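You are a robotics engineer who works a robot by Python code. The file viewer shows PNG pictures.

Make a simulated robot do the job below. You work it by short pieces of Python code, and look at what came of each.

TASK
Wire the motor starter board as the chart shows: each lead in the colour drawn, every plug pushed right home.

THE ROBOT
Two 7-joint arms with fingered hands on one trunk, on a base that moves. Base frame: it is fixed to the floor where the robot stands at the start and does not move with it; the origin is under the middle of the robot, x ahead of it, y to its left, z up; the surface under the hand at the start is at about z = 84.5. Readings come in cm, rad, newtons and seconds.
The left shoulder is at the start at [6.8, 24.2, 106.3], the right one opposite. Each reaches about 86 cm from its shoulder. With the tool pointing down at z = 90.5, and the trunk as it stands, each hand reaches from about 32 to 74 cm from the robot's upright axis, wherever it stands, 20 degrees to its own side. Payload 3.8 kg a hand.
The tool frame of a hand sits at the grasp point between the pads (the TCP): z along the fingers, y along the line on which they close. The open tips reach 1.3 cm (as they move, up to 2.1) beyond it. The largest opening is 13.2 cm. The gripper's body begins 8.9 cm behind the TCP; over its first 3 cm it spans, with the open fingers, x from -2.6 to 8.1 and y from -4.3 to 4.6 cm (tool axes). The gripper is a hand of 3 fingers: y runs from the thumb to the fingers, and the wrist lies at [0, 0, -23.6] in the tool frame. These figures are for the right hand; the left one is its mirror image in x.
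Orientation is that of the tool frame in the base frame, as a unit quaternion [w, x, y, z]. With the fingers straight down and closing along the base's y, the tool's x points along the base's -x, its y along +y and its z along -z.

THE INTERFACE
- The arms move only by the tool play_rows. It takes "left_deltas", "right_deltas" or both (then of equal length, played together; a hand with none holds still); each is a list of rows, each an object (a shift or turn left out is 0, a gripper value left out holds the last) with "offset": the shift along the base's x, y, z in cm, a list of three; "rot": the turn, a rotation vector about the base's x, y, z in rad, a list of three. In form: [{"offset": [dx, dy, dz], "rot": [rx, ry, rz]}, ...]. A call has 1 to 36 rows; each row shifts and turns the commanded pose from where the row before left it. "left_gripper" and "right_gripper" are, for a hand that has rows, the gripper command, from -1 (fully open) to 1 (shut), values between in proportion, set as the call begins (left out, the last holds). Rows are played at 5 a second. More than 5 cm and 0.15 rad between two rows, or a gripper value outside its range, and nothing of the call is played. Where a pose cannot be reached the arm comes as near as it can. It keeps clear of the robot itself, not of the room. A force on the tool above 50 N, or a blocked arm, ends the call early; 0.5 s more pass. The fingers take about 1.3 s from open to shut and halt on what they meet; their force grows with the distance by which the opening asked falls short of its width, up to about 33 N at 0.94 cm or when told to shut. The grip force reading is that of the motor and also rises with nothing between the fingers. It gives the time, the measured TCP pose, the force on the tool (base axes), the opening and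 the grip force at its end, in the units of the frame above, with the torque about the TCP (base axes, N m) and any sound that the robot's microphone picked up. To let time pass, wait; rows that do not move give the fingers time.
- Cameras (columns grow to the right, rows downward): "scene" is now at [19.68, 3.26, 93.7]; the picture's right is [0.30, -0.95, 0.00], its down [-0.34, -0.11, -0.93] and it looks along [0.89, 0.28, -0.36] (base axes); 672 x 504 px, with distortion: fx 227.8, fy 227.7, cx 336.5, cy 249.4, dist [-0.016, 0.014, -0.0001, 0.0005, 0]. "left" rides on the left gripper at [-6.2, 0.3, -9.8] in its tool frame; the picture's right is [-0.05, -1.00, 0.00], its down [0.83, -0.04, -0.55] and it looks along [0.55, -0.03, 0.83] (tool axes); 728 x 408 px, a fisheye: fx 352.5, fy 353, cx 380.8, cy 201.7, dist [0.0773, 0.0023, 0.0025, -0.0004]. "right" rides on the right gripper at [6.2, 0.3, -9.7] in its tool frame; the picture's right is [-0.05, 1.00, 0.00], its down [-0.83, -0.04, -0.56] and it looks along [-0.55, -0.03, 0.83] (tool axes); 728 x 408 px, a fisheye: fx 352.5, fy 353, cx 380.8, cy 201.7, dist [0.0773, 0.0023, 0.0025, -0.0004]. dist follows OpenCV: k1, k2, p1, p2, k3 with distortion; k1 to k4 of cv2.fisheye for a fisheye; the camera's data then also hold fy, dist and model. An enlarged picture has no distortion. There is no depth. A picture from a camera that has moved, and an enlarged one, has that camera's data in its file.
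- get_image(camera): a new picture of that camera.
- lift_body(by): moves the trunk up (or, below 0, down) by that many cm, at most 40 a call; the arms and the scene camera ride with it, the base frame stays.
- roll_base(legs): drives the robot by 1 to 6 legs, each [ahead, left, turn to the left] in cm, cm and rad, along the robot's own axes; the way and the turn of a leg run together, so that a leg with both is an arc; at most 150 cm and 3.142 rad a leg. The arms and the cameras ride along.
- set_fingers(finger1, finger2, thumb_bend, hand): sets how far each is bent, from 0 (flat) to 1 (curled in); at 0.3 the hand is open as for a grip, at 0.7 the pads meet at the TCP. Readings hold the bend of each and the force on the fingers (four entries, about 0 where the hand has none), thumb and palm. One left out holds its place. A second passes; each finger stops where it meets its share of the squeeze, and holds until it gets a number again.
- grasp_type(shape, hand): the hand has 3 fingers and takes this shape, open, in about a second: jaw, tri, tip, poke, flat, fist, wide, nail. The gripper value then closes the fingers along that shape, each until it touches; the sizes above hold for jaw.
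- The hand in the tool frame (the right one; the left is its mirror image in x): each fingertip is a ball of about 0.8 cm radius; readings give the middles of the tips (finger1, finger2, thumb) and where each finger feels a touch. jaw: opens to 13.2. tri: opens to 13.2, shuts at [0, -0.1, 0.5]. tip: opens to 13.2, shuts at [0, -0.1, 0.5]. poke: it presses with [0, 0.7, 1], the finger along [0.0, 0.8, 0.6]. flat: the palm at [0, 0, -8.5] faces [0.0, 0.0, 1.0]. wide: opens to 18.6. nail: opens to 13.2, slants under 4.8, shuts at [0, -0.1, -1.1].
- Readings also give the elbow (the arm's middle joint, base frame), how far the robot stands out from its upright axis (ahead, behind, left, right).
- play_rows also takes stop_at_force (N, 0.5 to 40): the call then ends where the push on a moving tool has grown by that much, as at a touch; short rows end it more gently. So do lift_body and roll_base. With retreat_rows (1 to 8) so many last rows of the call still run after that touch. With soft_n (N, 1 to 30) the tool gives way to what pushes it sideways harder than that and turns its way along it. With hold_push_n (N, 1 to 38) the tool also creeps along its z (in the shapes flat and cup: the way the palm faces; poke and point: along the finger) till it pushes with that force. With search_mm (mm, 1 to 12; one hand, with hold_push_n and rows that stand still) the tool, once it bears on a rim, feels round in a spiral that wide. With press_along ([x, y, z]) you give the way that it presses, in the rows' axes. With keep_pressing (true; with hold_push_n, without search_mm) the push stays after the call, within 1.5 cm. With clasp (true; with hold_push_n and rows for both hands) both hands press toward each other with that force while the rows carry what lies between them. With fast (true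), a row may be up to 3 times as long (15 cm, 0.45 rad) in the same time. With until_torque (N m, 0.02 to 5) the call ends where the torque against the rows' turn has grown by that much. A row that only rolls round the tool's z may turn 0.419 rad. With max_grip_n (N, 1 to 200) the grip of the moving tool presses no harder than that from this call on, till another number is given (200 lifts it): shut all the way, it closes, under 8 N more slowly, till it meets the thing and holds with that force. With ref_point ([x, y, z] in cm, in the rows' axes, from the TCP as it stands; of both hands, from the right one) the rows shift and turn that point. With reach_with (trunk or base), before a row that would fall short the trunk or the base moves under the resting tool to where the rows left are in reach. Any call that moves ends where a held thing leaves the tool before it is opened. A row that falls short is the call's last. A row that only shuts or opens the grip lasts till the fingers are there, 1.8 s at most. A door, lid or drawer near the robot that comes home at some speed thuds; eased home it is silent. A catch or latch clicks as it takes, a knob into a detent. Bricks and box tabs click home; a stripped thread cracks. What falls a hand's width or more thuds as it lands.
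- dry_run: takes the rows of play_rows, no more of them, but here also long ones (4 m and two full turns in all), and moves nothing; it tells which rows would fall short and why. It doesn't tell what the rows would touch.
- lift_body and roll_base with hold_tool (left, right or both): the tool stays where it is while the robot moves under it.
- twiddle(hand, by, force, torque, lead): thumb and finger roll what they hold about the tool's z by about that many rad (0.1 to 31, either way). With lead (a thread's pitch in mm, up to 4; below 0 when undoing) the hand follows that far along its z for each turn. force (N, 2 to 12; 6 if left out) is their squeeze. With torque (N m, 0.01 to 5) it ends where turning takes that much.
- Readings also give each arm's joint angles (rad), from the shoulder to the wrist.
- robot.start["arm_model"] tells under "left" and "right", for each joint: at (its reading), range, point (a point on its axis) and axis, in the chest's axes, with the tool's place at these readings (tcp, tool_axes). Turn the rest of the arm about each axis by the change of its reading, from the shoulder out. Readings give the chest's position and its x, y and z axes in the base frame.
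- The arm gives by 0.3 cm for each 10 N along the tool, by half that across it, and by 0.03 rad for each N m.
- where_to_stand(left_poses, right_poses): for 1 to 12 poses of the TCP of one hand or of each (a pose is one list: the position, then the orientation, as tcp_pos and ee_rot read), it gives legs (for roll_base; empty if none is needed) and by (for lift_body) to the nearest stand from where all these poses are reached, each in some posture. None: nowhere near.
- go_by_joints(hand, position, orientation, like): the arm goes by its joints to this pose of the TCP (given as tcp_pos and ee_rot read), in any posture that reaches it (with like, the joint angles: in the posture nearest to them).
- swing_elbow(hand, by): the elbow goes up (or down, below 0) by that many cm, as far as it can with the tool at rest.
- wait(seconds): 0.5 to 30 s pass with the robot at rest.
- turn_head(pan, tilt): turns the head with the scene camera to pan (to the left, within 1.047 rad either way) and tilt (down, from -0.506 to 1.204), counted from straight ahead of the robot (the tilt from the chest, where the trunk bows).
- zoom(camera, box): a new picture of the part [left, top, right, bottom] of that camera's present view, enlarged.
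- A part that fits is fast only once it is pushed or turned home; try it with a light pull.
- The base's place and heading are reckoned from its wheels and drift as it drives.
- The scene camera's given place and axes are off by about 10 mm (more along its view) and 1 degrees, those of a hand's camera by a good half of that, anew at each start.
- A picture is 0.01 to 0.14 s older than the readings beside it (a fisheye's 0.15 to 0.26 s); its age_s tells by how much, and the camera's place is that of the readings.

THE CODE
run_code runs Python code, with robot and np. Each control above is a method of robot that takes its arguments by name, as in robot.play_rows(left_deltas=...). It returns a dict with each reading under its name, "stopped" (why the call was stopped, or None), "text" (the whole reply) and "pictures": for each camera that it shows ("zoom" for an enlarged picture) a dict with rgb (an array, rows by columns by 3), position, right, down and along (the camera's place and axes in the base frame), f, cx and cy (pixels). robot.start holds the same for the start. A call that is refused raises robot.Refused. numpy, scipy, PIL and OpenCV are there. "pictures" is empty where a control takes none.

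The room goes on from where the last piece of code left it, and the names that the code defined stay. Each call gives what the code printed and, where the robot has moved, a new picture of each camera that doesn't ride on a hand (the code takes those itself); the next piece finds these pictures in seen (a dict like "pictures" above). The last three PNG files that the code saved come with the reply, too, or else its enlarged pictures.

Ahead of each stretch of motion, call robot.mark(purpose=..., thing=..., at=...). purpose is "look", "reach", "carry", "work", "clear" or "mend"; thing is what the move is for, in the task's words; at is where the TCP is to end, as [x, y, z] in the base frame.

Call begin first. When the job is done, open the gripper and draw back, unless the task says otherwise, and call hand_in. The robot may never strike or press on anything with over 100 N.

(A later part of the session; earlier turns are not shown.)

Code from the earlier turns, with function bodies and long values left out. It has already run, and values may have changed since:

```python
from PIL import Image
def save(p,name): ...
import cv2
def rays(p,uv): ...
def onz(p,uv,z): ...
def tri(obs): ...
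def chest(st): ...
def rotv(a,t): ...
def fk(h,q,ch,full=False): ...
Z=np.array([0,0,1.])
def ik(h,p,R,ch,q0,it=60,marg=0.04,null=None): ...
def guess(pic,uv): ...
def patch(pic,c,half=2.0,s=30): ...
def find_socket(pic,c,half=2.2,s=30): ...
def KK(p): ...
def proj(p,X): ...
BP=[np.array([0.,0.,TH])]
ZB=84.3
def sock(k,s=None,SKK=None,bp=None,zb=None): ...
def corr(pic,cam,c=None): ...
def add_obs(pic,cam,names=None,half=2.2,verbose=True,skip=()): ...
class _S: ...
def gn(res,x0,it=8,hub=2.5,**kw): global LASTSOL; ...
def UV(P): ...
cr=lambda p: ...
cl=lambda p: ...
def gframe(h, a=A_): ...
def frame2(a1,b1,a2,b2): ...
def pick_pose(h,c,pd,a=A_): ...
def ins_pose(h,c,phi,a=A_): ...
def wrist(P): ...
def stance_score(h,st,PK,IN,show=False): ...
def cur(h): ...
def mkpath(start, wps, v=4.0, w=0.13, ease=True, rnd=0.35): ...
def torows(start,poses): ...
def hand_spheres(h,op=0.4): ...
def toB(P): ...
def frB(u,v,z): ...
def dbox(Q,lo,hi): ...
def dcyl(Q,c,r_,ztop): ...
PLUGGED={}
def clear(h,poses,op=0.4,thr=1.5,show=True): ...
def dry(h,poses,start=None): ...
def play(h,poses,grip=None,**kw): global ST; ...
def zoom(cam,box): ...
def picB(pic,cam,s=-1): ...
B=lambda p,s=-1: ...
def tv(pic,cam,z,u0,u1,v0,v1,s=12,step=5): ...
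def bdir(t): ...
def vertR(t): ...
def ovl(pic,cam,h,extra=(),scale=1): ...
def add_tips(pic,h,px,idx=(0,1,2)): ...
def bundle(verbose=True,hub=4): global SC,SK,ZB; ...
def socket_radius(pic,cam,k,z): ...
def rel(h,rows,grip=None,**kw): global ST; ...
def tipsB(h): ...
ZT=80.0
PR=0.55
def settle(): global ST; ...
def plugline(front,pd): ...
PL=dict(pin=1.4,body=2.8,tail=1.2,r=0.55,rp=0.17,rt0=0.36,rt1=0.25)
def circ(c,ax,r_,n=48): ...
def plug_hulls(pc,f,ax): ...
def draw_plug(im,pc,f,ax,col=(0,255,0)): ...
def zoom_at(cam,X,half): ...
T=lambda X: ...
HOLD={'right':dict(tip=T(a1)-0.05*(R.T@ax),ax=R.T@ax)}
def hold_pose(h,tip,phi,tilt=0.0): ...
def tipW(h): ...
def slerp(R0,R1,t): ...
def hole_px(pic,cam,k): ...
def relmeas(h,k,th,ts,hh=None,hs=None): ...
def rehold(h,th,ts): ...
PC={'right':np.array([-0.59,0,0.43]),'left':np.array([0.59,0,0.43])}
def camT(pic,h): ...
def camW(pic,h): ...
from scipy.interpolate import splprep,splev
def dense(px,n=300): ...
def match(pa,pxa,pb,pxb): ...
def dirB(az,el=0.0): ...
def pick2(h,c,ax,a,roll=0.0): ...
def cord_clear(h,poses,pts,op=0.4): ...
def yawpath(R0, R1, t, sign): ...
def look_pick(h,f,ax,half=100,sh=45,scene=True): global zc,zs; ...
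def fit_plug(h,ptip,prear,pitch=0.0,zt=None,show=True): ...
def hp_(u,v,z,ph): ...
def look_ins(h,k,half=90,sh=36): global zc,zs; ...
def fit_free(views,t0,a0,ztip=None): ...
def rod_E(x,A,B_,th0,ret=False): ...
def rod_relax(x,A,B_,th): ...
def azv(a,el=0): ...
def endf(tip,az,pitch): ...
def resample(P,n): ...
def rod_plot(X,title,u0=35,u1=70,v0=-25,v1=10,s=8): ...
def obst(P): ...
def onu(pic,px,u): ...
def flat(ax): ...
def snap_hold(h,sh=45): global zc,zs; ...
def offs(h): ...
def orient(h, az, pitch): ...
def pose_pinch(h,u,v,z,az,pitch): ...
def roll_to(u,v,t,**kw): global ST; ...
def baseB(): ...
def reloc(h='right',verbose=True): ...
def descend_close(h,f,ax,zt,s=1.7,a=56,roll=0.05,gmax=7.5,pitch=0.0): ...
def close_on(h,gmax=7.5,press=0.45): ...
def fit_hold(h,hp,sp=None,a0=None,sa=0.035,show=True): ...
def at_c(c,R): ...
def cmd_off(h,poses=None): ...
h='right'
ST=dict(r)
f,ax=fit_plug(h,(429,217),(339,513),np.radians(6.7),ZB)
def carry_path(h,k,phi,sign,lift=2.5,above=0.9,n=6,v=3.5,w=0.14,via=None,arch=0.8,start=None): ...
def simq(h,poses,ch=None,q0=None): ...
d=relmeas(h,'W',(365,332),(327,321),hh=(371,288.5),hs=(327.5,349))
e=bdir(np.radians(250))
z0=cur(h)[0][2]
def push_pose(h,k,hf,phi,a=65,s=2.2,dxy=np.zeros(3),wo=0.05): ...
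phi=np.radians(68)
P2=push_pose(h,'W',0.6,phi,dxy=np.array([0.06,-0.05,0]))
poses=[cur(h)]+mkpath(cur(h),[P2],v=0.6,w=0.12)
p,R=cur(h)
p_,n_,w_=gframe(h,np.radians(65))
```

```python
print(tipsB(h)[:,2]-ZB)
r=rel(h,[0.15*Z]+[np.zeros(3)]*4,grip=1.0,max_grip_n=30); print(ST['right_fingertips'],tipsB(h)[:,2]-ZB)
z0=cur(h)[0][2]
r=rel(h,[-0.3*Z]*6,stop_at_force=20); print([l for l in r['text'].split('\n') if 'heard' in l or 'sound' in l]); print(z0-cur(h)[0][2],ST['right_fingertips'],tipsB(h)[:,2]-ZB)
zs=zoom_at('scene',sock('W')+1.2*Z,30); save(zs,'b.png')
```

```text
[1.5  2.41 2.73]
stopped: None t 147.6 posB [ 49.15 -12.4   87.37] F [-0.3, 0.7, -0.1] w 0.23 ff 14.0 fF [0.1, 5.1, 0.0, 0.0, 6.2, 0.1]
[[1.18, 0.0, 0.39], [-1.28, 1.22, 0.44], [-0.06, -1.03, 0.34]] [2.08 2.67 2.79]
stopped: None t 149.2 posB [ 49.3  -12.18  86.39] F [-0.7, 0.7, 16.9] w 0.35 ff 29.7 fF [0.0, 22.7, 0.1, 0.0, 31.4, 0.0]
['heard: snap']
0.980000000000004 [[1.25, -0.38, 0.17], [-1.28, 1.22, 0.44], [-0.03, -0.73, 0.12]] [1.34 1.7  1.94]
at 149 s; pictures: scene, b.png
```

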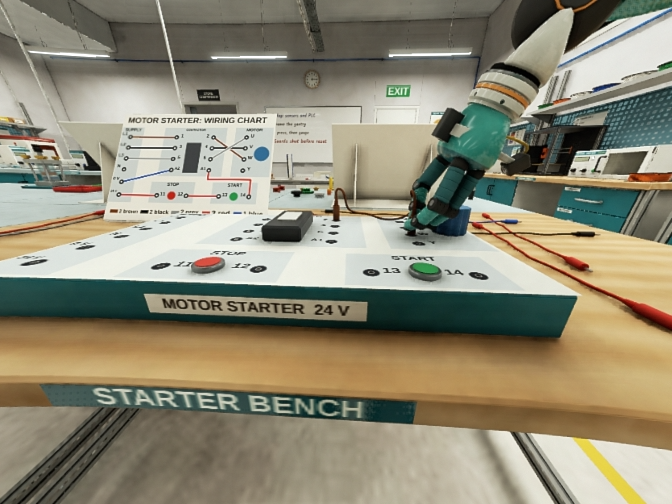

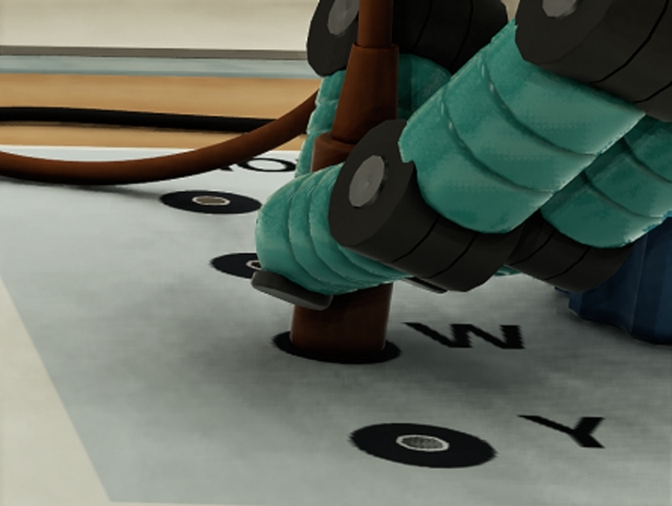

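```python
def pull_test(h):
    F=ST[h+'_ft_force'][2]; up=float(np.clip(0.045*F,0,0.9))
    r=rel(h,[up*Z]+[0.12*Z]*5,stop_at_force=None) if False else None
    r=rel(h,[up*Z,np.zeros(3)]); F0=r[h+'_ft_force'][2]
    r=rel(h,[0.12*Z]*6,stop_at_force=float(max(3.0,3.5+F0))); print([l for l in r['text'].split('\n') if 'heard' in l]); return r
r=pull_test(h); zs=zoom_at('scene',sock('W')+1.2*Z,30); save(zs,'a.png')
PLUGGED['W']='brown'
p,R=cur(h); e=bdir(phi+np.pi-0.25)
poses=[(p-0.1*Z,R)]+mkpath((p,R),[(p+2.2*e+1.8*Z,R),(p+4*e+9*Z,R)],v=2.5)
clear(h,poses,0.35)
robot.mark(purpose='clear',thing='brown lead plug in W',at=[float(x) for x in poses[-1][0]])
r=play(h,poses,grip=0.78,max_grip_n=200); settle()
zs=zoom_at('scene',frB(53,-6,87),70); save(zs,'b.png')
R_=robot.get_image(camera='right')['pictures']['right']; Image.fromarray(cv2.resize(R_['rgb'],None,fx=1.6,fy=1.6,interpolation=cv2.INTER_CUBIC)).save('c.png')
```

```text
stopped: None t 149.8 posB [ 49.22 -12.2   86.54] F [-0.3, 2.9, 3.7] w 0.35 ff 29.4 fF [0.0, 21.1, 0.0, 0.0, 29.5, 0.1]
stopped: None t 151.2 posB [ 49.33 -12.31  86.69] F [-0.4, 2.1, -0.4] w 0.29 ff 28.4 fF [0.1, 18.4, 0.0, 0.0, 26.3, 0.0]
[]
clear {'board': (0.14, 'f1', 0), 'motor': (0.74, 'thumb', 2), 'plugW': (0.1, 'f2', 0)}
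stopped: None t 153.0 err [-0.27  0.06  0.34] 0.005 F [0.4, 0.4, -0.6] w 1.5 q [ 1.92  1.85 -1.27  2.21  1.9  -1.11 -2.12] elbow [ 28.52 -51.44 117.27]
at 153 s; pictures: scene, a.png, b.png, c.png
```

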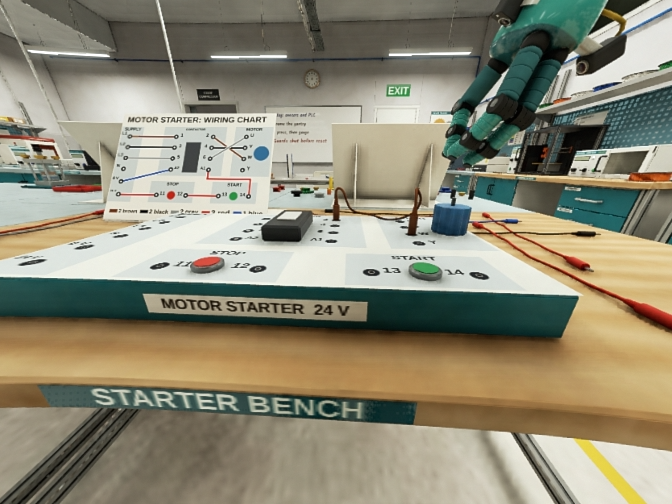

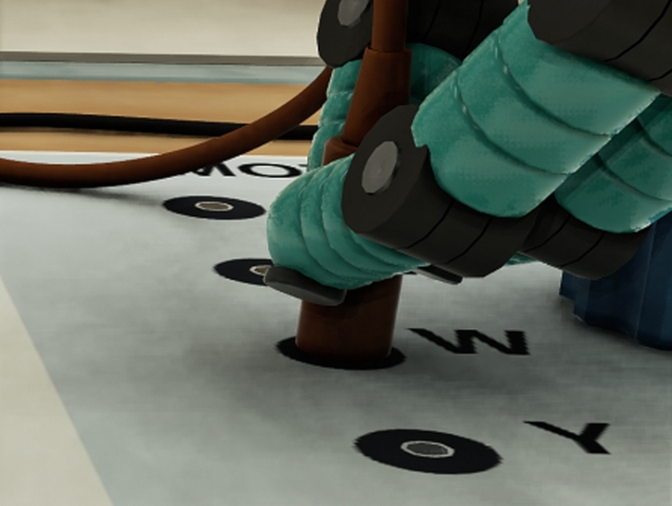

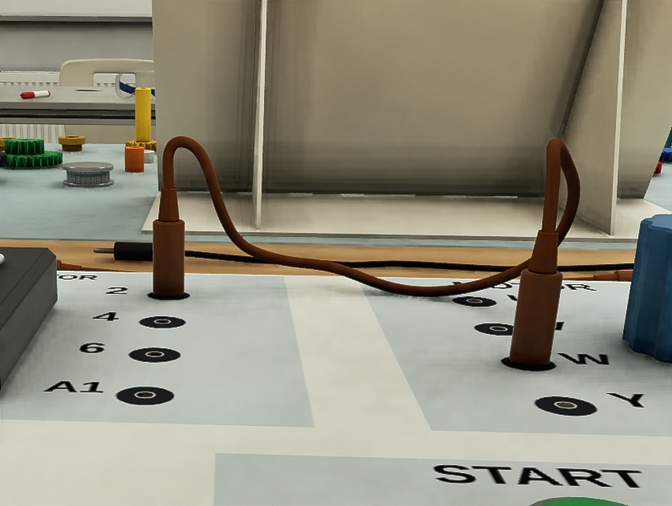

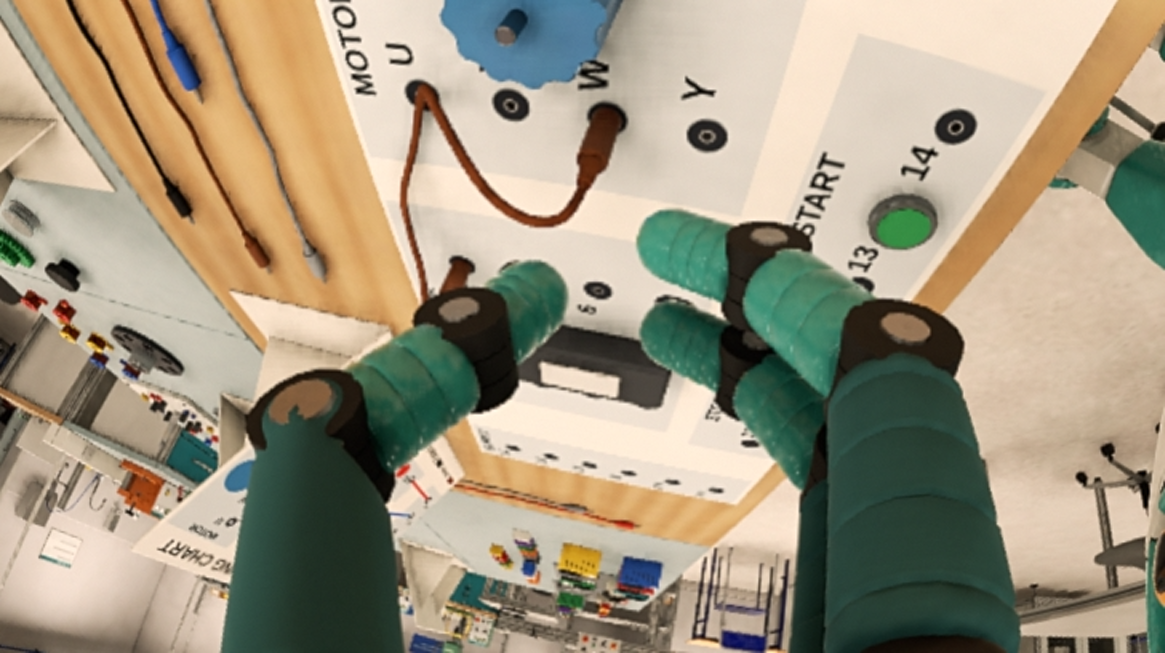

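```python
zc=zoom('right',[220,20,440,240]); save(zc,'a.png')
zs=zoom_at('scene',frB(53,-7,87),56); save(zs,'b.png')
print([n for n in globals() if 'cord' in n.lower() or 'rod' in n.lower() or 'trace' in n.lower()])
```

```text
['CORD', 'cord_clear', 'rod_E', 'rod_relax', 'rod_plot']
at 153 s; pictures: a.png, b.png
```

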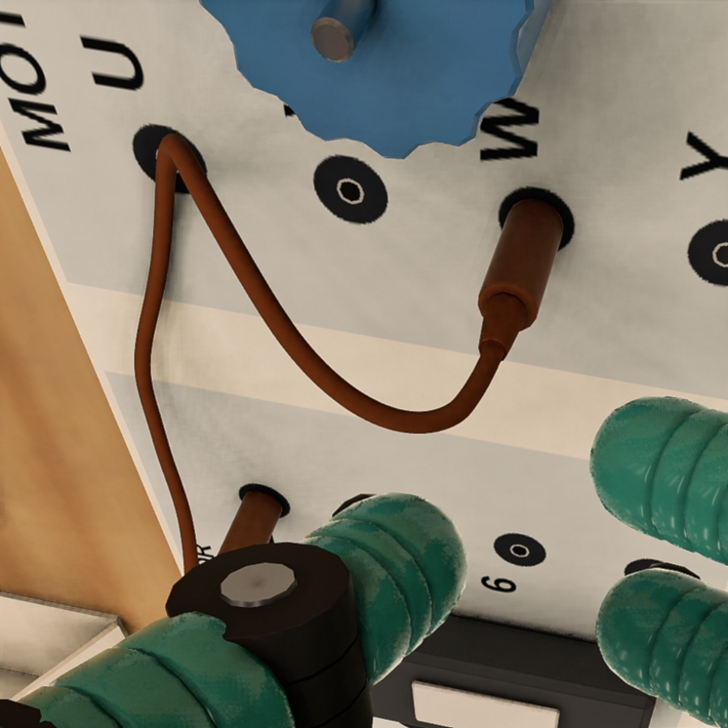

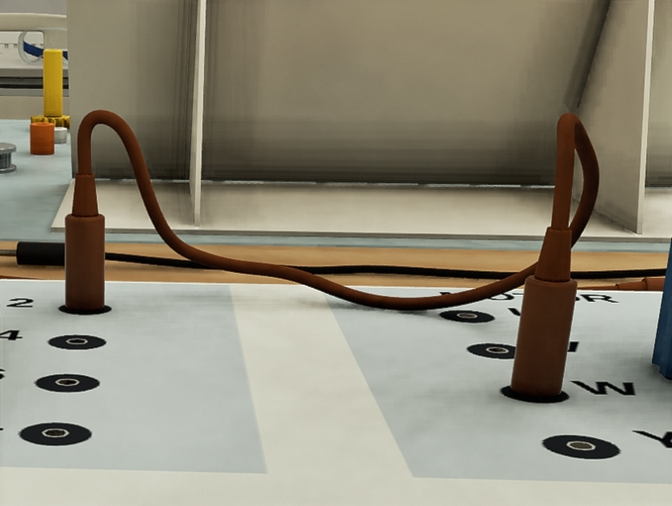

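```python
def resamp(P,n):
    P=np.array(P,float); tck,_=splprep(P.T,s=0,k=min(3,len(P)-1)); D=np.array(splev(np.linspace(0,1,400),tck)).T; s=np.r_[0,np.cumsum(np.linalg.norm(np.diff(D,axis=0),axis=1))]
    return np.array([np.interp(np.linspace(0,s[-1],n),s,D[:,j]) for j in range(P.shape[1])]).T
def cord3d(c1,P1,c2,P2,n=120):
    A=rays(c1,resamp(P1,n)); B=rays(c2,resamp(P2,n)); b=c2['position']-c1['position']
    N=np.cross(A[:,None],B[None]); D=np.abs(N@b)/np.linalg.norm(N,axis=2); C=np.full((n,n),1e9); C[0,0]=0; fr=np.zeros((n,n),int)
    for i in range(n):
        for j in range(n):
            if i+j==0: continue
            o=[C[i-1,j-1] if i and j else 1e9,C[i-1,j]+.02 if i else 1e9,C[i,j-1]+.02 if j else 1e9]; k=int(np.argmin(o)); C[i,j]=o[k]+D[i,j]**2*4; fr[i,j]=k
    i=j=n-1; M=[]
    while i+j: M.append((i,j)); k=fr[i,j]; i-=k in(0,1); j-=k in(0,2)
    X=[]; p1=resamp(P1,n); p2=resamp(P2,n)
    for i,j in M[::-1][::6]: X.append(tri([(c1,p1[i]),(c2,p2[j])])[0])
    return np.array(X)
X=cord3d(camW(zc,h),[(492,352),(470,398),(420,423),(350,395),(290,335),(230,240),(190,165),(172,143),(164,190),(155,280),(143,360),(160,430),(182,500),(191,565)],
 corr(zs,'scene'),[(559,229),(564,170),(568,120),(583,145),(591,190),(578,230),(535,272),(470,297),(400,305),(340,293),(280,272),(200,257),(165,232),(140,180)])
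print(np.round(toB(X)-[0,0,ZB],1))
```

```text
[[ 48.8 -11.7   4.1]
 [ 48.8 -11.6   4.9]
 [ 49.2 -11.6   5.8]
 [ 49.9 -11.7   6.2]
 [ 50.6 -12.    6.3]
 [ 51.3 -12.3   6.1]
 [ 51.9 -12.7   5.8]
 [ 52.4 -13.1   5.4]
 [ 53.  -13.4   4.8]
 [ 53.6 -13.7   4.3]
 [ 54.3 -13.8   3.4]
 [ 55.1 -13.6   2.3]
 [ 55.8 -13.    1.5]
 [ 56.3 -12.2   1. ]
 [ 56.7 -11.2   0.6]
 [ 57.1 -10.3   0.3]
 [ 57.5  -9.2   0.2]
 [ 57.9  -8.1   0.4]
 [ 58.3  -7.1   0.6]
 [ 58.5  -6.    0.9]
 [ 58.5  -4.8   1.1]
 [ 58.4  -3.7   1.3]
 [ 58.   -2.7   2. ]
 [ 57.5  -2.    3. ]]
at 153 s; pictures: none, as the robot has not moved
```

```python
def Rdown(az,lean=0,laz=0):
    # z down, tool x toward board azimuth az; wrist leaning toward laz
    R=frame2([0,0,1.],[1.,0,0],-Z,bdir(np.radians(az)))
    return rotv(np.cross(Z,bdir(np.radians(laz))),np.radians(lean))@R
p,R=cur(h); print(toB(p), np.degrees(np.arctan2(R[1,0],R[0,0])-BP[-1][2]))
Rs=Rdown(172,8,330)
wps=[(frB(56.5,-17.3,ZB+8.5),slerp(R,Rs,0.8)),(frB(56.8,-16.8,ZB+1.85),Rs),(frB(55.3,-11.5,ZB+1.8),Rs),(frB(52.5,-6.0,ZB+1.8),Rs),(frB(53.2,-6.6,ZB+10),Rs)]
poses=mkpath((p,R),wps,v=2.6,rnd=0.25); print(len(poses)); clear(h,poses,-0.5); print(dry(h,poses)[:200]); cord_clear(h,poses[:9],X,-0.5)
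```

```text
[[ 46.73 -15.4   96.04]] -79.90918417065502
24
clear {'board': (0.5, 'f2', 18), 'motor': (1.18, 'thumb', 17)}
every row is in reach
right fingertips at the last pose, as now bent (base frame): [[52.1, 10.4, 94.3], [54.4, 10.8, 93.9], [53.8, 7.5, 94.1]]
cord [(5.7, 'thumb'), (5.3, 'f2'), (4.7, 'f2'), (4.3, 'f2'), (4.0, 'f2'), (3.8, 'f2'), (3.7, 'f2'), (3.8, 'f2'), (4.0, 'f2')]
at 153 s; pictures: scene
```

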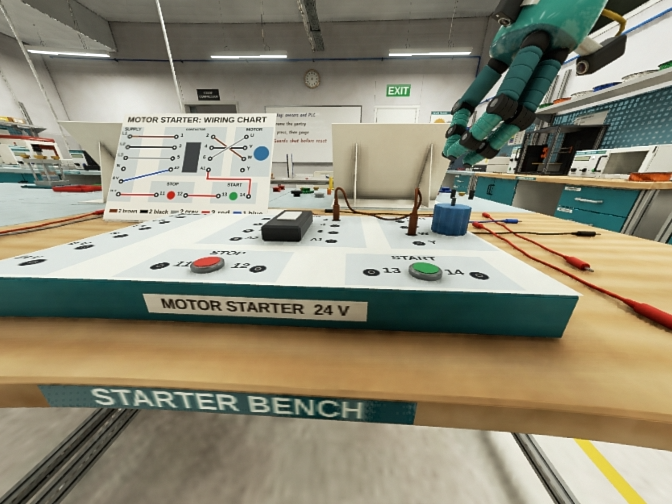

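```python
wps=[(frB(57,-18,ZB+8.5),slerp(R,Rs,0.8)),(frB(57.3,-17.8,ZB+1.85),Rs),(frB(55.3,-11.5,ZB+1.8),Rs),(frB(52.5,-6.0,ZB+1.8),Rs),(frB(54.0,-8,ZB+9),Rs)]
poses=mkpath((p,R),wps,v=2.8,w=0.145,rnd=0.25); clear(h,poses,-0.5)
robot.mark(purpose='work',thing='brown cord, off socket U',at=[float(x) for x in wps[3][0]])
r=play(h,poses,grip=0.97); settle()
zs=zoom_at('scene',frB(53,-7,87),56); save(zs,'b.png')
R_=robot.get_image(camera='right')['pictures']['right']; Image.fromarray(cv2.resize(R_['rgb'],None,fx=1.6,fy=1.6,interpolation=cv2.INTER_CUBIC)).save('c.png')
```

```text
clear {'board': (0.5, 'f2', 16), 'motor': (1.22, 'thumb', 15)}
stopped: None t 158.3 err [ 0.1   0.13 -0.02] 0.008 F [-0.3, 0.4, 0.8] w 0.0 q [ 2.09  1.21 -1.45  1.51  1.95 -1.57 -0.34] elbow [ 41.07 -35.11 116.48]
at 159 s; pictures: scene, b.png, c.png
```

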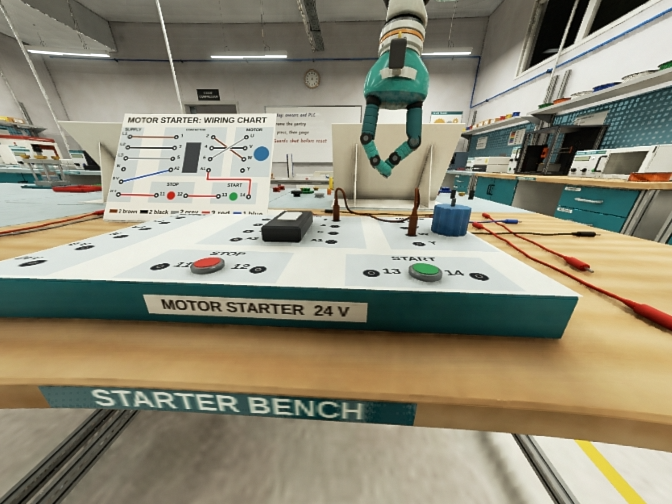

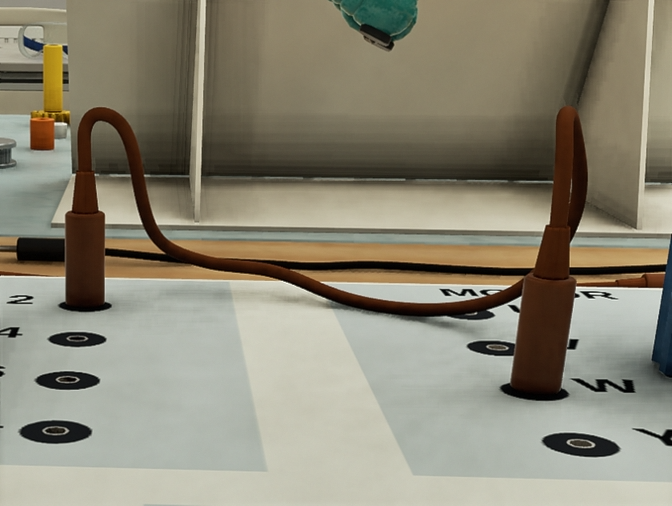

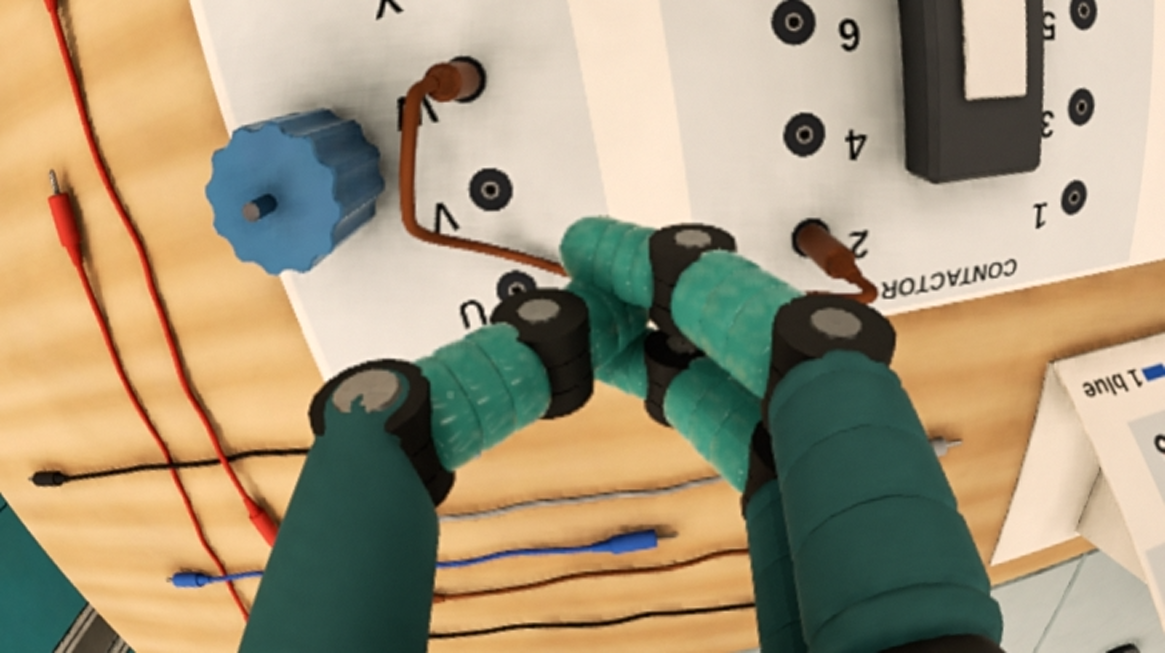

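```python
def chest_at(u,v,t):
    x,y,hh=ST['robot x, y, heading']; c,A=chest(ST); Rz=rotv(Z,BP[-1][2]+t-hh); b=np.array([x,y,0.]); return frB(u,v,0)+Rz@(c-b),Rz@A
def nominal_hold(h,a=56,s=1.9,off=0.42):
    p_,n_,w_=gframe(h,np.radians(a)); HOLD[h]=dict(tip=PC[h]+(s+1.38)*p_-off*w_,ax=p_)
def pickpose(h,u,v,az,zt=None,a=56,s=1.9):
    ax=bdir(np.radians(az)); zt=ZT if zt is None else zt
    return pick2(h,frB(u,v,zt+0.97)-(s+1.38)*ax,ax,np.radians(a),0)
def inspose(h,k,m,z=-0.8): return hold_pose(h,sock(k)+z*Z,np.radians(m-180))
nominal_hold(h)
T={'bL':pickpose(h,66.7,-15.1,90),'4':inspose(h,'4',85),'bR':pickpose(h,67,-27,280),'V':inspose(h,'V',300),'gL':pickpose(h,72.9,11.3,90),'6':inspose(h,'6',120),'gR':pickpose(h,69,-22,290),'U':inspose(h,'U',305)}
for st in ((3,-6,.34),(7,-6,.34),(7,-10,.34)):
    ch=chest_at(*st); q=np.array(ST['right_joint angles']); print(st); prev=cur(h)
    for k,P in T.items():
        sh=fk(h,q,ch,True)[2][1]; q,e=ik(h,*P,ch,q,200); print('  ',k,np.round(q,2),round(e,2),round(np.linalg.norm(wrist(P)-sh)))
for k in ('bL','4','V','6','U'): print(k,end=' '); clear(h,[T[k]],0.3)
for m in (20,50,90,130,270,285,300,320,340,360): print('V',m,end=' '); clear(h,[inspose(h,'V',m)],0.2)
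```

```text
(3, -6, 0.34)
   bL [ 1.27  1.55 -1.21  1.43  2.82 -0.91 -0.64] 0.01 51
   4 [ 2.17  0.55 -1.66  1.31  1.85 -1.9   1.08] 0.02 54
   bR [ 1.21 -0.08  0.44  1.4  -1.37 -1.86  2.27] 0.0 51
   V [ 2.3  -0.08  2.1   1.87 -1.58 -1.95  1.17] 0.0 42
   gL [ 1.97  0.    2.04  1.02 -0.64 -1.65 -0.91] 0.0 57
   6 [ 2.93 -0.36  2.53  1.7  -2.23 -1.33 -1.14] 15.91 44
   gR [ 2.33 -0.36  2.53  1.62 -2.82 -0.66 -2.96] 15.1 52
   U [ 1.93  0.58  2.53  0.07 -1.86 -1.97 -2.96] 32.73 47
(7, -6, 0.34)
   bL [ 1.12  1.64 -1.09  1.62  2.82 -0.82 -0.64] 0.01 47
   4 [ 2.1   0.56 -1.53  1.45  1.82 -1.97  1.25] 0.0 51
   bR [ 1.73  0.27 -0.55  0.07 -0.1  -1.96  2.96] 11.04 47
   V [ 1.79  0.64 -0.53  0.07  1.43 -1.97  2.25] 20.14 37
   gL [ 1.72  0.45 -0.28  0.07  1.61 -1.41 -0.54] 6.65 53
   6 [ 2.12 -0.31 -2.53  0.07  2.29 -1.97  0.03] 20.55 42
   gR [ 1.78  0.09 -2.53  0.07  1.79 -1.97 -2.96] 12.87 48
   U [ 2.    0.45 -1.32  0.07  2.08 -1.97 -2.96] 29.77 42
(7, -10, 0.34)
   bL [ 1.31  1.6  -1.28  1.66  2.82 -0.72 -0.6 ] 0.01 46
   4 [ 2.25  0.42 -1.75  1.26  1.98 -1.84  1.14] 0.0 54
   bR [ 1.82  0.19 -2.53  0.07  1.91 -1.97  2.96] 10.3 50
   V [ 1.86  0.56 -1.94  0.07  2.82 -1.97  2.34] 19.81 38
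   gL [ 1.78  0.41 -1.51  0.07  2.82 -1.29 -0.52] 5.84 54
   6 [ 2.14 -0.32 -2.53  0.07  2.32 -1.97  0.08] 13.28 46
   gR [ 1.82  0.04 -2.53  0.07  1.81 -1.97 -2.96] 11.11 50
   U [ 2.01  0.37 -0.81  0.07  1.57 -1.97 -2.96] 27.78 43
bL clear {'table': (0.01, 'thumb', 0), 'board': (1.12, 'thumb', 0)}
4 clear {'board': (0.4, 'f1', 0), 'contactor': (-0.45, 'f1', 0), 'plug2': (0.68, 'f2', 0)}
V clear {'board': (0.4, 'f1', 0), 'motor': (-0.75, 'f1', 0)}
6 clear {'board': (0.4, 'f1', 0), 'contactor': (-0.76, 'f1', 0)}
U clear {'board': (0.4, 'f1', 0)}
V 20 clear {'board': (0.43, 'f1', 0)}
V 50 clear {'board': (0.43, 'f1', 0)}
V 90 clear {'board': (0.43, 'f1', 0), 'plugW': (0.23, 'thumb', 0)}
V 130 clear {'board': (0.43, 'f1', 0), 'plugW': (0.33, 'thumb', 0)}
V 270 clear {'board': (0.43, 'f1', 0), 'motor': (-1.54, 'f1', 0), 'plugW': (0.94, 'f2', 0)}
V 285 clear {'board': (0.43, 'f1', 0), 'motor': (-1.54, 'f1', 0), 'plugW': (1.45, 'f2', 0)}
V 300 clear {'board': (0.43, 'f1', 0), 'motor': (-0.72, 'f1', 0)}
V 320 clear {'board': (0.43, 'f1', 0), 'motor': (-0.25, 'f2', 0)}
V 340 clear {'board': (0.43, 'f1', 0), 'motor': (0.73, 'f2', 0)}
V 360 clear {'board': (0.43, 'f1', 0)}
at 159 s; pictures: none, as the robot has not moved
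```

```python
def scan(h,k,plugged,a=56,s=2.0,op=0.0,z=-0.7):
    global PLUGGED
    old=dict(PLUGGED); PLUGGED.update({x:'x' for x in plugged}); H=HOLD.get(h); nominal_hold(h,a,s); out=[]
    for m in range(0,360,15):
        o=clear(h,[inspose(h,k,m,z),push_pose(h,k,0.0,np.radians(m-180))],op,show=False); v=min(x[0] for n,x in o.items() if n not in('board','table','plug'+k)); out.append(v)
    PLUGGED.clear(); PLUGGED.update(old)
    if H: HOLD[h]=H
    print(h[0],k.ljust(3),' '.join(('%4.1f'%min(v,3)) for v in out))
print('     ',' '.join('%4d'%m for m in range(0,360,15)))
for k,pl in (('4',[]),('V',['4']),('6',['4','V']),('6',[]),('U',['4','V','6']),('A1',['4','V','6','U'])):
    for hh in ('right','left'): scan(hh,k,pl)
```

```text
0   15   30   45   60   75   90  105  120  135  150  165  180  195  210  225  240  255  270  285  300  315  330  345
r 4   -0.3 -1.1 -1.0 -0.7 -0.5 -0.0 -0.4 -0.5 -0.5 -0.3  0.1  0.9  1.2  1.5  2.0  1.5  0.9  0.4  0.1  0.0  0.1  0.5  1.2  0.6
l 4   -0.3  0.6  0.6 -0.3 -0.5 -0.5 -0.4 -0.1  0.6  1.4  1.8  1.6  1.6  1.7  1.9  1.9  1.6  1.2  0.7 -0.0 -0.5 -0.7 -1.0 -1.1
r V    1.4  2.1  2.0  1.5  0.9  0.4  0.1  0.0  0.1  0.5  0.5  0.4 -0.3 -1.1 -1.0 -0.7 -0.5 -1.3 -1.3 -1.3 -0.6 -0.3  0.2  0.8
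l V    0.7  1.1  1.7  1.9  1.6  1.2  0.7 -0.0 -0.5 -0.7 -1.0 -1.1 -0.3 -0.4 -1.2 -1.3 -1.3 -0.8  0.1  0.4  0.6  0.4  0.4  0.4
r 6   -0.3 -1.1 -1.0 -0.7 -0.5 -0.1 -0.4 -0.5 -0.5 -0.3  0.1  0.9  1.2  1.5  2.0  1.5  0.9  0.4  0.1  0.0  0.1  0.5  1.2  0.6
l 6   -0.3  0.6  0.1 -0.3 -0.5 -0.5 -0.4 -0.1  0.6  1.4  1.8  1.6  1.6  1.7  1.9  1.9  1.6  1.2  0.7 -0.0 -0.5 -0.7 -1.0 -1.1
r 6    1.6  0.3  0.3  1.4  0.6 -0.1 -0.4 -0.5 -0.5 -0.3  0.1  0.9  1.2  1.5  2.1  2.4  2.5  1.7  1.9  2.9  2.5  2.1  1.9  1.7
l 6    1.2  0.9  0.1 -0.3 -0.5 -0.5 -0.4 -0.1  0.6  1.4  1.8  1.6  1.6  1.7  1.9  2.1  2.5  2.9  1.9  1.7  2.1  1.4  0.3  0.3
r U    2.8  2.4  2.0  1.5  0.9  0.4  0.1  0.0  0.1  0.5  1.2  0.6 -0.3 -1.1 -1.0 -0.7 -0.7 -0.7  0.0  0.9  1.6  1.9  2.2  2.6
l U    2.8  2.6  2.2  1.9  1.6  1.2  0.7 -0.0 -0.5 -0.7 -1.0 -1.1 -0.3 -0.7 -0.7  0.0  0.1  0.0  0.1  0.4  0.9  1.5  2.0  2.4
r A1  -0.3 -1.1 -1.0 -0.7 -0.5 -0.1 -0.4 -0.5 -0.5 -0.0  0.8  1.0  1.2  1.7  2.0  1.5  0.9  0.4  0.1  0.0  0.1  0.5  1.2  0.6
l A1  -0.3  0.6  0.1 -0.3 -0.5 -0.5 -0.3  0.4  0.9  1.5  1.8  1.6  1.6  1.7  1.9  1.9  1.6  1.2  0.7 -0.0 -0.5 -0.7 -1.0 -1.1
at 159 s; pictures: none, as the robot has not moved
```

```python
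def mk_(R,az,pit,a=56):  # tool rotation from marker azimuth and plug pitch
    p_,n_,w_=gframe(h,np.radians(a)); return frame2(p_,w_,dirB(np.radians(az),-np.radians(pit)),dirB(np.radians(az),np.radians(90-pit)))
def seq(keys,n=10):
    out=[]
    for (c0,a0,p0),(c1,a1,p1) in zip(keys[:-1],keys[1:]):
        seg=[]
        for t in np.linspace(0,1,n+1)[1:]:
            R=mk_(None,a0+(a1-a0)*t,p0+(p1-p0)*t); c=frB(*(np.array(c0)*(1-t)+np.array(c1)*t))+6*np.sin(np.pi*t)*Z; seg.append((c-R@PC[h],R))
        out.append(seg)
    return out
K=[((54,-8,93),143,120),((66.7,-18.4,81),90,0),((53,0,87),200,90),((66,-24,81),290,0),((53,-11.5,87),150,90),((72.9,8,81),90,0),((49,0,87),170,90),((66,-18,81),300,0),((57,-11.5,87),315,90)]
K[0]=((54,-8,93),143,56)
for st in ((0,-6,.34),(3,-6,.34),(3,-2,.34),(3,-2,.2),(3,-10,.5)):
    ch=chest_at(*st); q=np.array(ST['right_joint angles']); print(st)
    for k,seg in zip(K[1:],seq(K)):
        q,e,mg=simq(h,seg,ch,q); print('  ',k,q,e,mg)
```

```text
(0, -6, 0.34)
   ((66.7, -18.4, 81), 90, 0) [ 1.35  1.47 -1.26  1.26  2.82 -1.   -0.65] 0.01 0.04
   ((53, 0, 87), 200, 90) [ 2.09  1.13 -1.62  2.27  1.   -1.32 -0.35] 0.03 0.24
   ((66, -24, 81), 290, 0) [ 2.07  0.92 -2.05  1.48  1.27 -1.73 -2.64] 0.02 0.23
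   ((53, -11.5, 87), 150, 90) [ 2.23  1.11 -1.79  2.24  1.27 -1.62  0.39] 0.02 0.19
   ((72.9, 8, 81), 90, 0) [ 1.63  0.8  -1.17  0.76  2.42 -0.93 -0.29] 0.02 0.44
   ((49, 0, 87), 170, 90) [ 2.35  0.82 -1.83  2.19  1.27 -1.49  0.32] 0.02 0.32
   ((66, -18, 81), 300, 0) [ 2.15  0.79 -2.14  1.51  1.29 -1.65 -2.64] 0.02 0.26
   ((57, -11.5, 87), 315, 90) [ 1.17  0.93 -0.16  1.72  1.64 -1.97 -2.96] 9.67 0.04
(3, -6, 0.34)
   ((66.7, -18.4, 81), 90, 0) [ 1.27  1.55 -1.21  1.43  2.82 -0.91 -0.64] 0.02 0.04
   ((53, 0, 87), 200, 90) [ 2.04  1.1  -1.54  2.35  0.99 -1.43 -0.28] 0.02 0.16
   ((66, -24, 81), 290, 0) [ 2.03  0.96 -1.97  1.61  1.24 -1.81 -2.56] 0.02 0.17
   ((53, -11.5, 87), 150, 90) [ 2.16  1.09 -1.69  2.33  1.28 -1.71  0.48] 0.02 0.14
   ((72.9, 8, 81), 90, 0) [ 1.56  0.9  -1.12  1.03  2.31 -0.83 -0.15] 0.03 0.37
   ((49, 0, 87), 170, 90) [ 2.3   0.79 -1.74  2.26  1.28 -1.59  0.4 ] 0.02 0.26
   ((66, -18, 81), 300, 0) [ 2.13  0.83 -2.06  1.63  1.26 -1.74 -2.56] 0.03 0.21
   ((57, -11.5, 87), 315, 90) [ 1.13  0.93 -0.13  1.79  1.67 -1.97 -2.96] 14.28 0.04
(3, -2, 0.34)
   ((66.7, -18.4, 81), 90, 0) [ 1.14  1.58 -1.08  1.36  2.82 -1.01 -0.68] 0.02 0.04
   ((53, 0, 87), 200, 90) [ 1.85  1.23 -1.37  2.45  0.95 -1.48 -0.38] 0.03 0.07
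   ((66, -24, 81), 290, 0) [ 1.91  1.1  -1.82  1.69  1.1  -1.88 -2.62] 0.01 0.1
   ((53, -11.5, 87), 150, 90) [ 1.95  1.24 -1.47  2.42  1.2  -1.83  0.39] 0.02 0.07
   ((72.9, 8, 81), 90, 0) [ 1.45  0.96 -0.95  1.09  2.21 -0.9  -0.13] 0.02 0.26
   ((49, 0, 87), 170, 90) [ 2.1   0.92 -1.56  2.38  1.19 -1.76  0.35] 0.02 0.13
   ((66, -18, 81), 300, 0) [ 2.01  0.98 -1.91  1.73  1.11 -1.82 -2.61] 0.02 0.12
   ((57, -11.5, 87), 315, 90) [ 1.05  1.   -0.08  1.83  1.71 -1.97 -2.96] 8.59 0.04
(3, -2, 0.2)
   ((66.7, -18.4, 81), 90, 0) [ 1.43  1.37 -1.28  1.24  2.75 -1.05 -0.63] 0.03 0.11
   ((53, 0, 87), 200, 90) [ 2.14  1.06 -1.65  2.32  0.99 -1.29 -0.34] 0.02 0.19
   ((66, -24, 81), 290, 0) [ 2.13  0.82 -2.1   1.52  1.28 -1.69 -2.63] 0.02 0.27
   ((53, -11.5, 87), 150, 90) [ 2.31  1.03 -1.85  2.29  1.27 -1.55  0.4 ] 0.02 0.22
   ((72.9, 8, 81), 90, 0) [ 1.68  0.73 -1.24  0.82  2.44 -0.93 -0.3 ] 0.02 0.41
   ((49, 0, 87), 170, 90) [ 2.44  0.73 -1.87  2.26  1.27 -1.41  0.36] 0.03 0.26
   ((66, -18, 81), 300, 0) [ 2.22  0.68 -2.19  1.56  1.31 -1.59 -2.62] 0.02 0.25
   ((57, -11.5, 87), 315, 90) [ 1.24  0.88 -0.25  1.75  1.66 -1.97 -2.96] 13.89 0.04
(3, -10, 0.5)
   ((66.7, -18.4, 81), 90, 0) [ 0.67  1.67 -0.65  1.57  2.82 -0.81 -0.61] 0.03 0.04
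   ((53, 0, 87), 200, 90) [ 1.7   1.12 -1.17  2.39  0.94 -1.7  -0.32] 0.02 0.12
   ((66, -24, 81), 290, 0) [ 1.86  1.14 -1.76  1.71  1.18 -1.96 -2.51] 0.02 0.04
   ((53, -11.5, 87), 150, 90) [ 1.98  1.17 -1.5   2.37  1.29 -1.87  0.56] 0.02 0.04
   ((72.9, 8, 81), 90, 0) [ 1.4   1.06 -0.97  1.2   2.18 -0.75 -0.01] 0.03 0.23
   ((49, 0, 87), 170, 90) [ 2.13  0.86 -1.58  2.27  1.27 -1.77  0.45] 0.03 0.24
   ((66, -18, 81), 300, 0) [ 1.98  1.   -1.89  1.71  1.2  -1.89 -2.52] 0.02 0.09
   ((57, -11.5, 87), 315, 90) [ 0.97  0.65  0.35  1.74  1.46 -1.97 -2.96] 7.16 0.04
at 159 s; pictures: none, as the robot has not moved
```

```python
robot.mark(purpose='reach',thing='black lead plug for socket 4',at=[float(x) for x in T['bL'][0]])
roll_to(1.5,-6,0.32); settle(); reloc('right',False); print(baseB(),toB(cur(h)[0]))
R_=robot.get_image(camera='right')['pictures']['right']
Image.fromarray(np.array(tv(R_,'right',ZT+0.4,40,90,-58,18,14))).save('a.png')
```

```text
roll None 160.9 baseB [ 1.58 -6.13  0.32]
[ 1.67 -6.05  0.32] [[60.69 -9.47 93.42]]
at 164 s; pictures: scene, a.png
```

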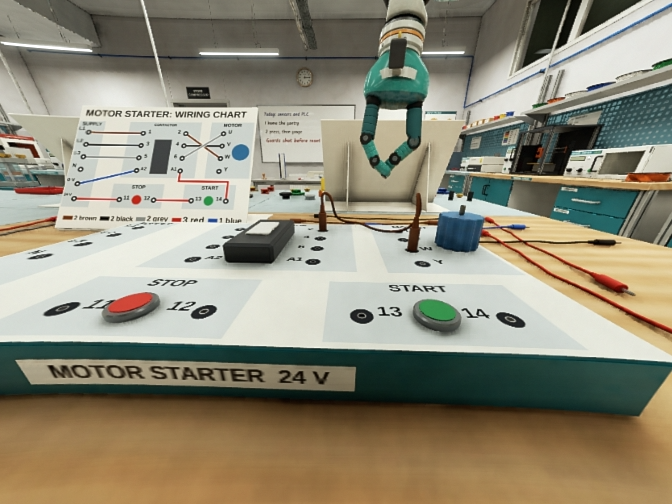

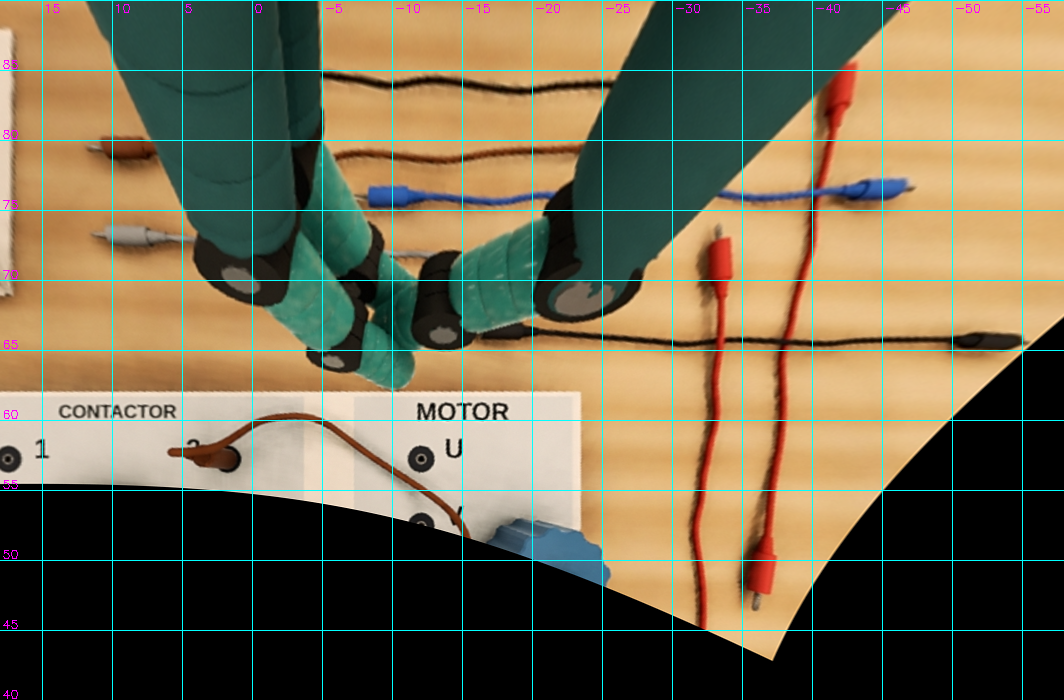

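```python
def approach(h,u,v,az,zt=None,a=56,s=1.9,via=(),hgt=2.2,sign=0,vel=4.0,go=True,grip=0.8,top=None):
    global f,ax
    zt=ZT if zt is None else zt; ax=bdir(np.radians(az)); f=frB(u,v,zt+PR)-PL['pin']*ax; P=pickpose(h,u,v,az,zt,a,s); p,R=cur(h)
    pts=[frB(*x) for x in via]+[P[0]+(hgt+(top or 5))*Z,P[0]+hgt*Z]; L=np.cumsum([np.linalg.norm(b-a_) for a_,b in zip([p]+pts[:-1],pts)]); wps=[]
    fine=[]
    for i,x in enumerate(pts):
        x0=p if i==0 else pts[i-1]; L0=0 if i==0 else L[i-1]; n=1 if (not sign or i==len(pts)-1) else 3
        for j in range(1,n+1): fine.append((x0+(x-x0)*j/n,min(1,(L0+(L[i]-L0)*j/n)/L[-2])))
    for x,t in fine: wps.append((x,yawpath(R,P[1],t,sign) if sign else slerp(R,P[1],t)))
    poses=mkpath((p,R),wps,v=vel,w=0.14); print(len(poses),'rows'); clear(h,poses+[P],0.3); print(dry(h,poses+[P])[:260].split('\n')[0])
    if go: play(h,poses,grip=grip); settle(); look_pick(h,f,ax,110,scene=False)
    return poses
poses=approach(h,66.7,-15.1,90,go=False,top=6)
```

```text
12 rows
clear {'table': (0.01, 'thumb', 12), 'board': (1.12, 'thumb', 11)}
every row is in reach
at 166 s; pictures: scene
```

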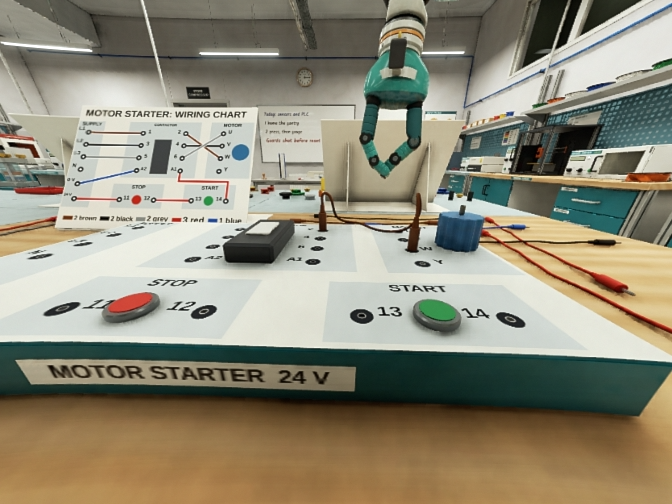

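```python
poses=approach(h,66.7,-15.1,90,top=6)
```

```text
12 rows
clear {'table': (0.01, 'thumb', 12), 'board': (1.12, 'thumb', 11)}
every row is in reach
stopped: None t 170.7 err [ 0.05 -0.    0.05] 0.004 F [-0.2, -0.1, -0.5] w 1.17 q [ 1.26  1.5  -1.06  1.35  2.69 -1.   -0.51] elbow [ 40.13 -49.45 106.05]
hand px tip,rear,tail [436.37 213.28 353.76 468.93 326.2  554.22]
at 171 s; pictures: scene, a.png
```

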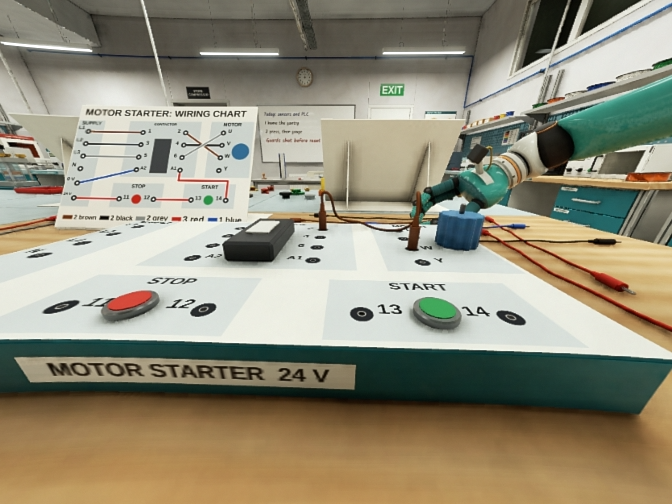

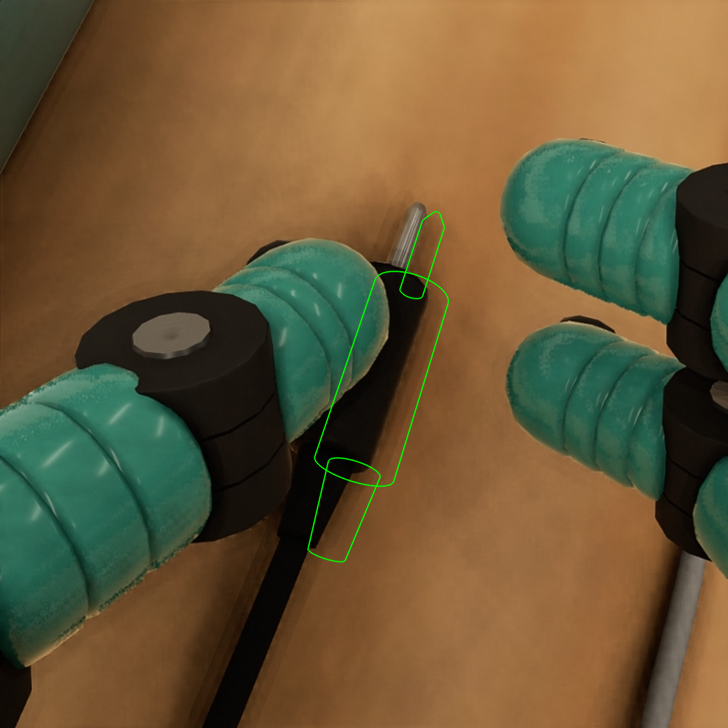

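```python
def fit_tt(h,ptip,ptail,pitch=0.0,zt=None,show=True):
    pc=camW(zc,h); zt=ZT if zt is None else zt
    zf=zt+PR*np.cos(pitch) if pitch<np.radians(15.5) else zt+0.17+1.3*np.sin(pitch); Lb=PL['body']+PL['tail']
    a=onz(pc,[ptip],zf-PL['pin']*np.sin(pitch))[0]; b=onz(pc,[ptail],zf+Lb*np.sin(pitch))[0]
    L=np.linalg.norm(a-b); ax=(a-b)/L; f=(a-PL['pin']*ax+b+Lb*ax)/2
    print('len',round(L,2),'(5.36) front',toB(f)[0],'az',round(np.degrees(np.arctan2(ax[1],ax[0])-BP[-1][2]),1))
    if show: Image.fromarray(draw_plug(zc['rgb'].copy(),pc,f,ax)).save('a.png')
    return f,ax
f,ax=fit_tt(h,(420,203),(293,541))
c=f-1.9*ax; c[2]=ZT+0.97; Pk=pick2(h,c,flat(ax),np.radians(56),0); clear(h,[Pk,(Pk[0]-0.3*Z,Pk[1])],0.2)
```

```text
len 5.39 (5.36) front [ 66.37 -16.45  80.55] az 88.1
clear {'table': (-0.25, 'thumb', 1), 'board': (0.64, 'thumb', 1)}
at 171 s; pictures: a.png
```

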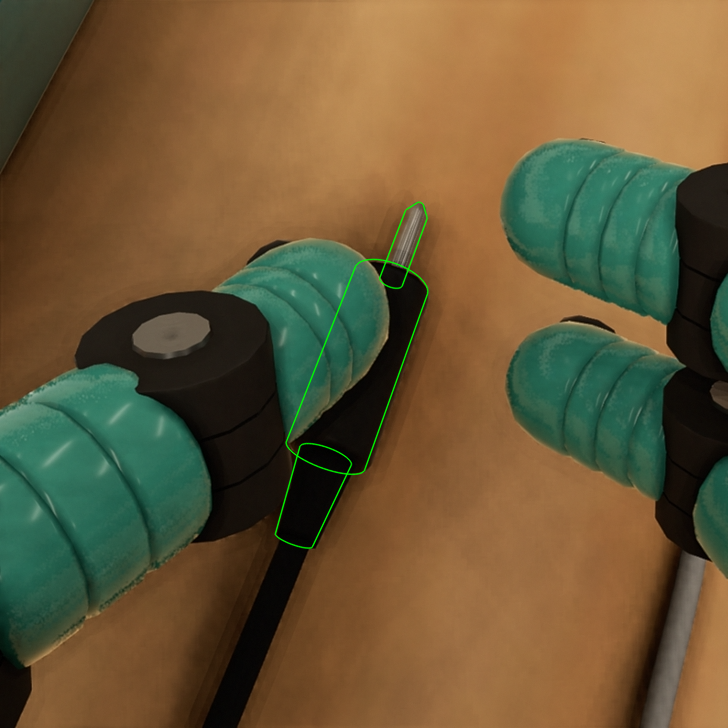

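```python
def descend(h,f,ax,zt,s=2.0,a=56):
    c=f-s*ax; c[2]=zt+0.97; Pk=pick2(h,c,flat(ax),np.radians(a),0); p,R=cur(h); print('shift',Pk[0]-p)
    hgt=p[2]-Pk[0][2]
    poses=[(Pk[0]+0.65*hgt*Z+0.3*(p-Pk[0])*[1,1,0],slerp(R,Pk[1],.7)),(Pk[0]+0.35*hgt*Z,Pk[1])]+[(Pk[0]+z*Z,Pk[1]) for z in (0.3,0.05,-0.2,-0.4,-0.6,-0.8)]
    r=play(h,poses,stop_at_force=4.0); print(tipsB(h)[:,2]-zt,r.get(h+'_touch'),r[h+'_finger forces'])
    return Pk
def snap1(h,nm='a.png'):
    global zc
    zc=zoom(h,[270,60,490,280]); save(zc,nm)
Pk=descend(h,f,ax,ZT,2.0,56)
ok=abs(tipsB(h)[2,2]-ZT-1.05)<0.3
if ok: close_on(h,14,0.4)
snap1(h)
```

```text
shift [-0.4  -0.17 -2.22]
stopped: stopped in row 5 (right hand): the force on the tool changed by as much as was asked; the commanded pose now lies on the row's line, as far along as the tool got t 173.0 err [-0.14  0.02  1.03] 0.006 F [-0.5, 0.5, 0.3] w 1.17 q [ 1.09  1.46 -0.88  1.39  2.6  -0.96 -0.47] elbow [ 39.32 -50.31 103.92]
[3.04 1.26 0.96] [None, None, [-0.5, -1.71, 1.48]] [0.0, 0.0, 0.1, 0.0, 0.7, 0.1]
stopped: None t 173.6 posB [ 65.88 -18.49  81.87] F [-1.7, 0.4, 6.2] w 1.38 ff 0.1 fF [0.1, 0.0, 0.1, 0.1, 6.2, 0.0]
[83.04 81.26 81.09]
stopped: None t 175.0 posB [ 65.94 -18.46  81.62] F [-0.5, -0.7, 4.2] w 0.35 ff 14.3 fF [0.0, 9.6, 0.0, 0.1, 10.3, 0.1]
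[82.44 80.86 81.18] [[1.22, 0.12, 0.2], [-1.22, 1.11, 0.6], [0.04, -0.82, 0.24]] [None, [-1.04, 0.59, 0.66], [-0.28, -0.42, 0.33]]
at 175 s; pictures: scene, a.png
```

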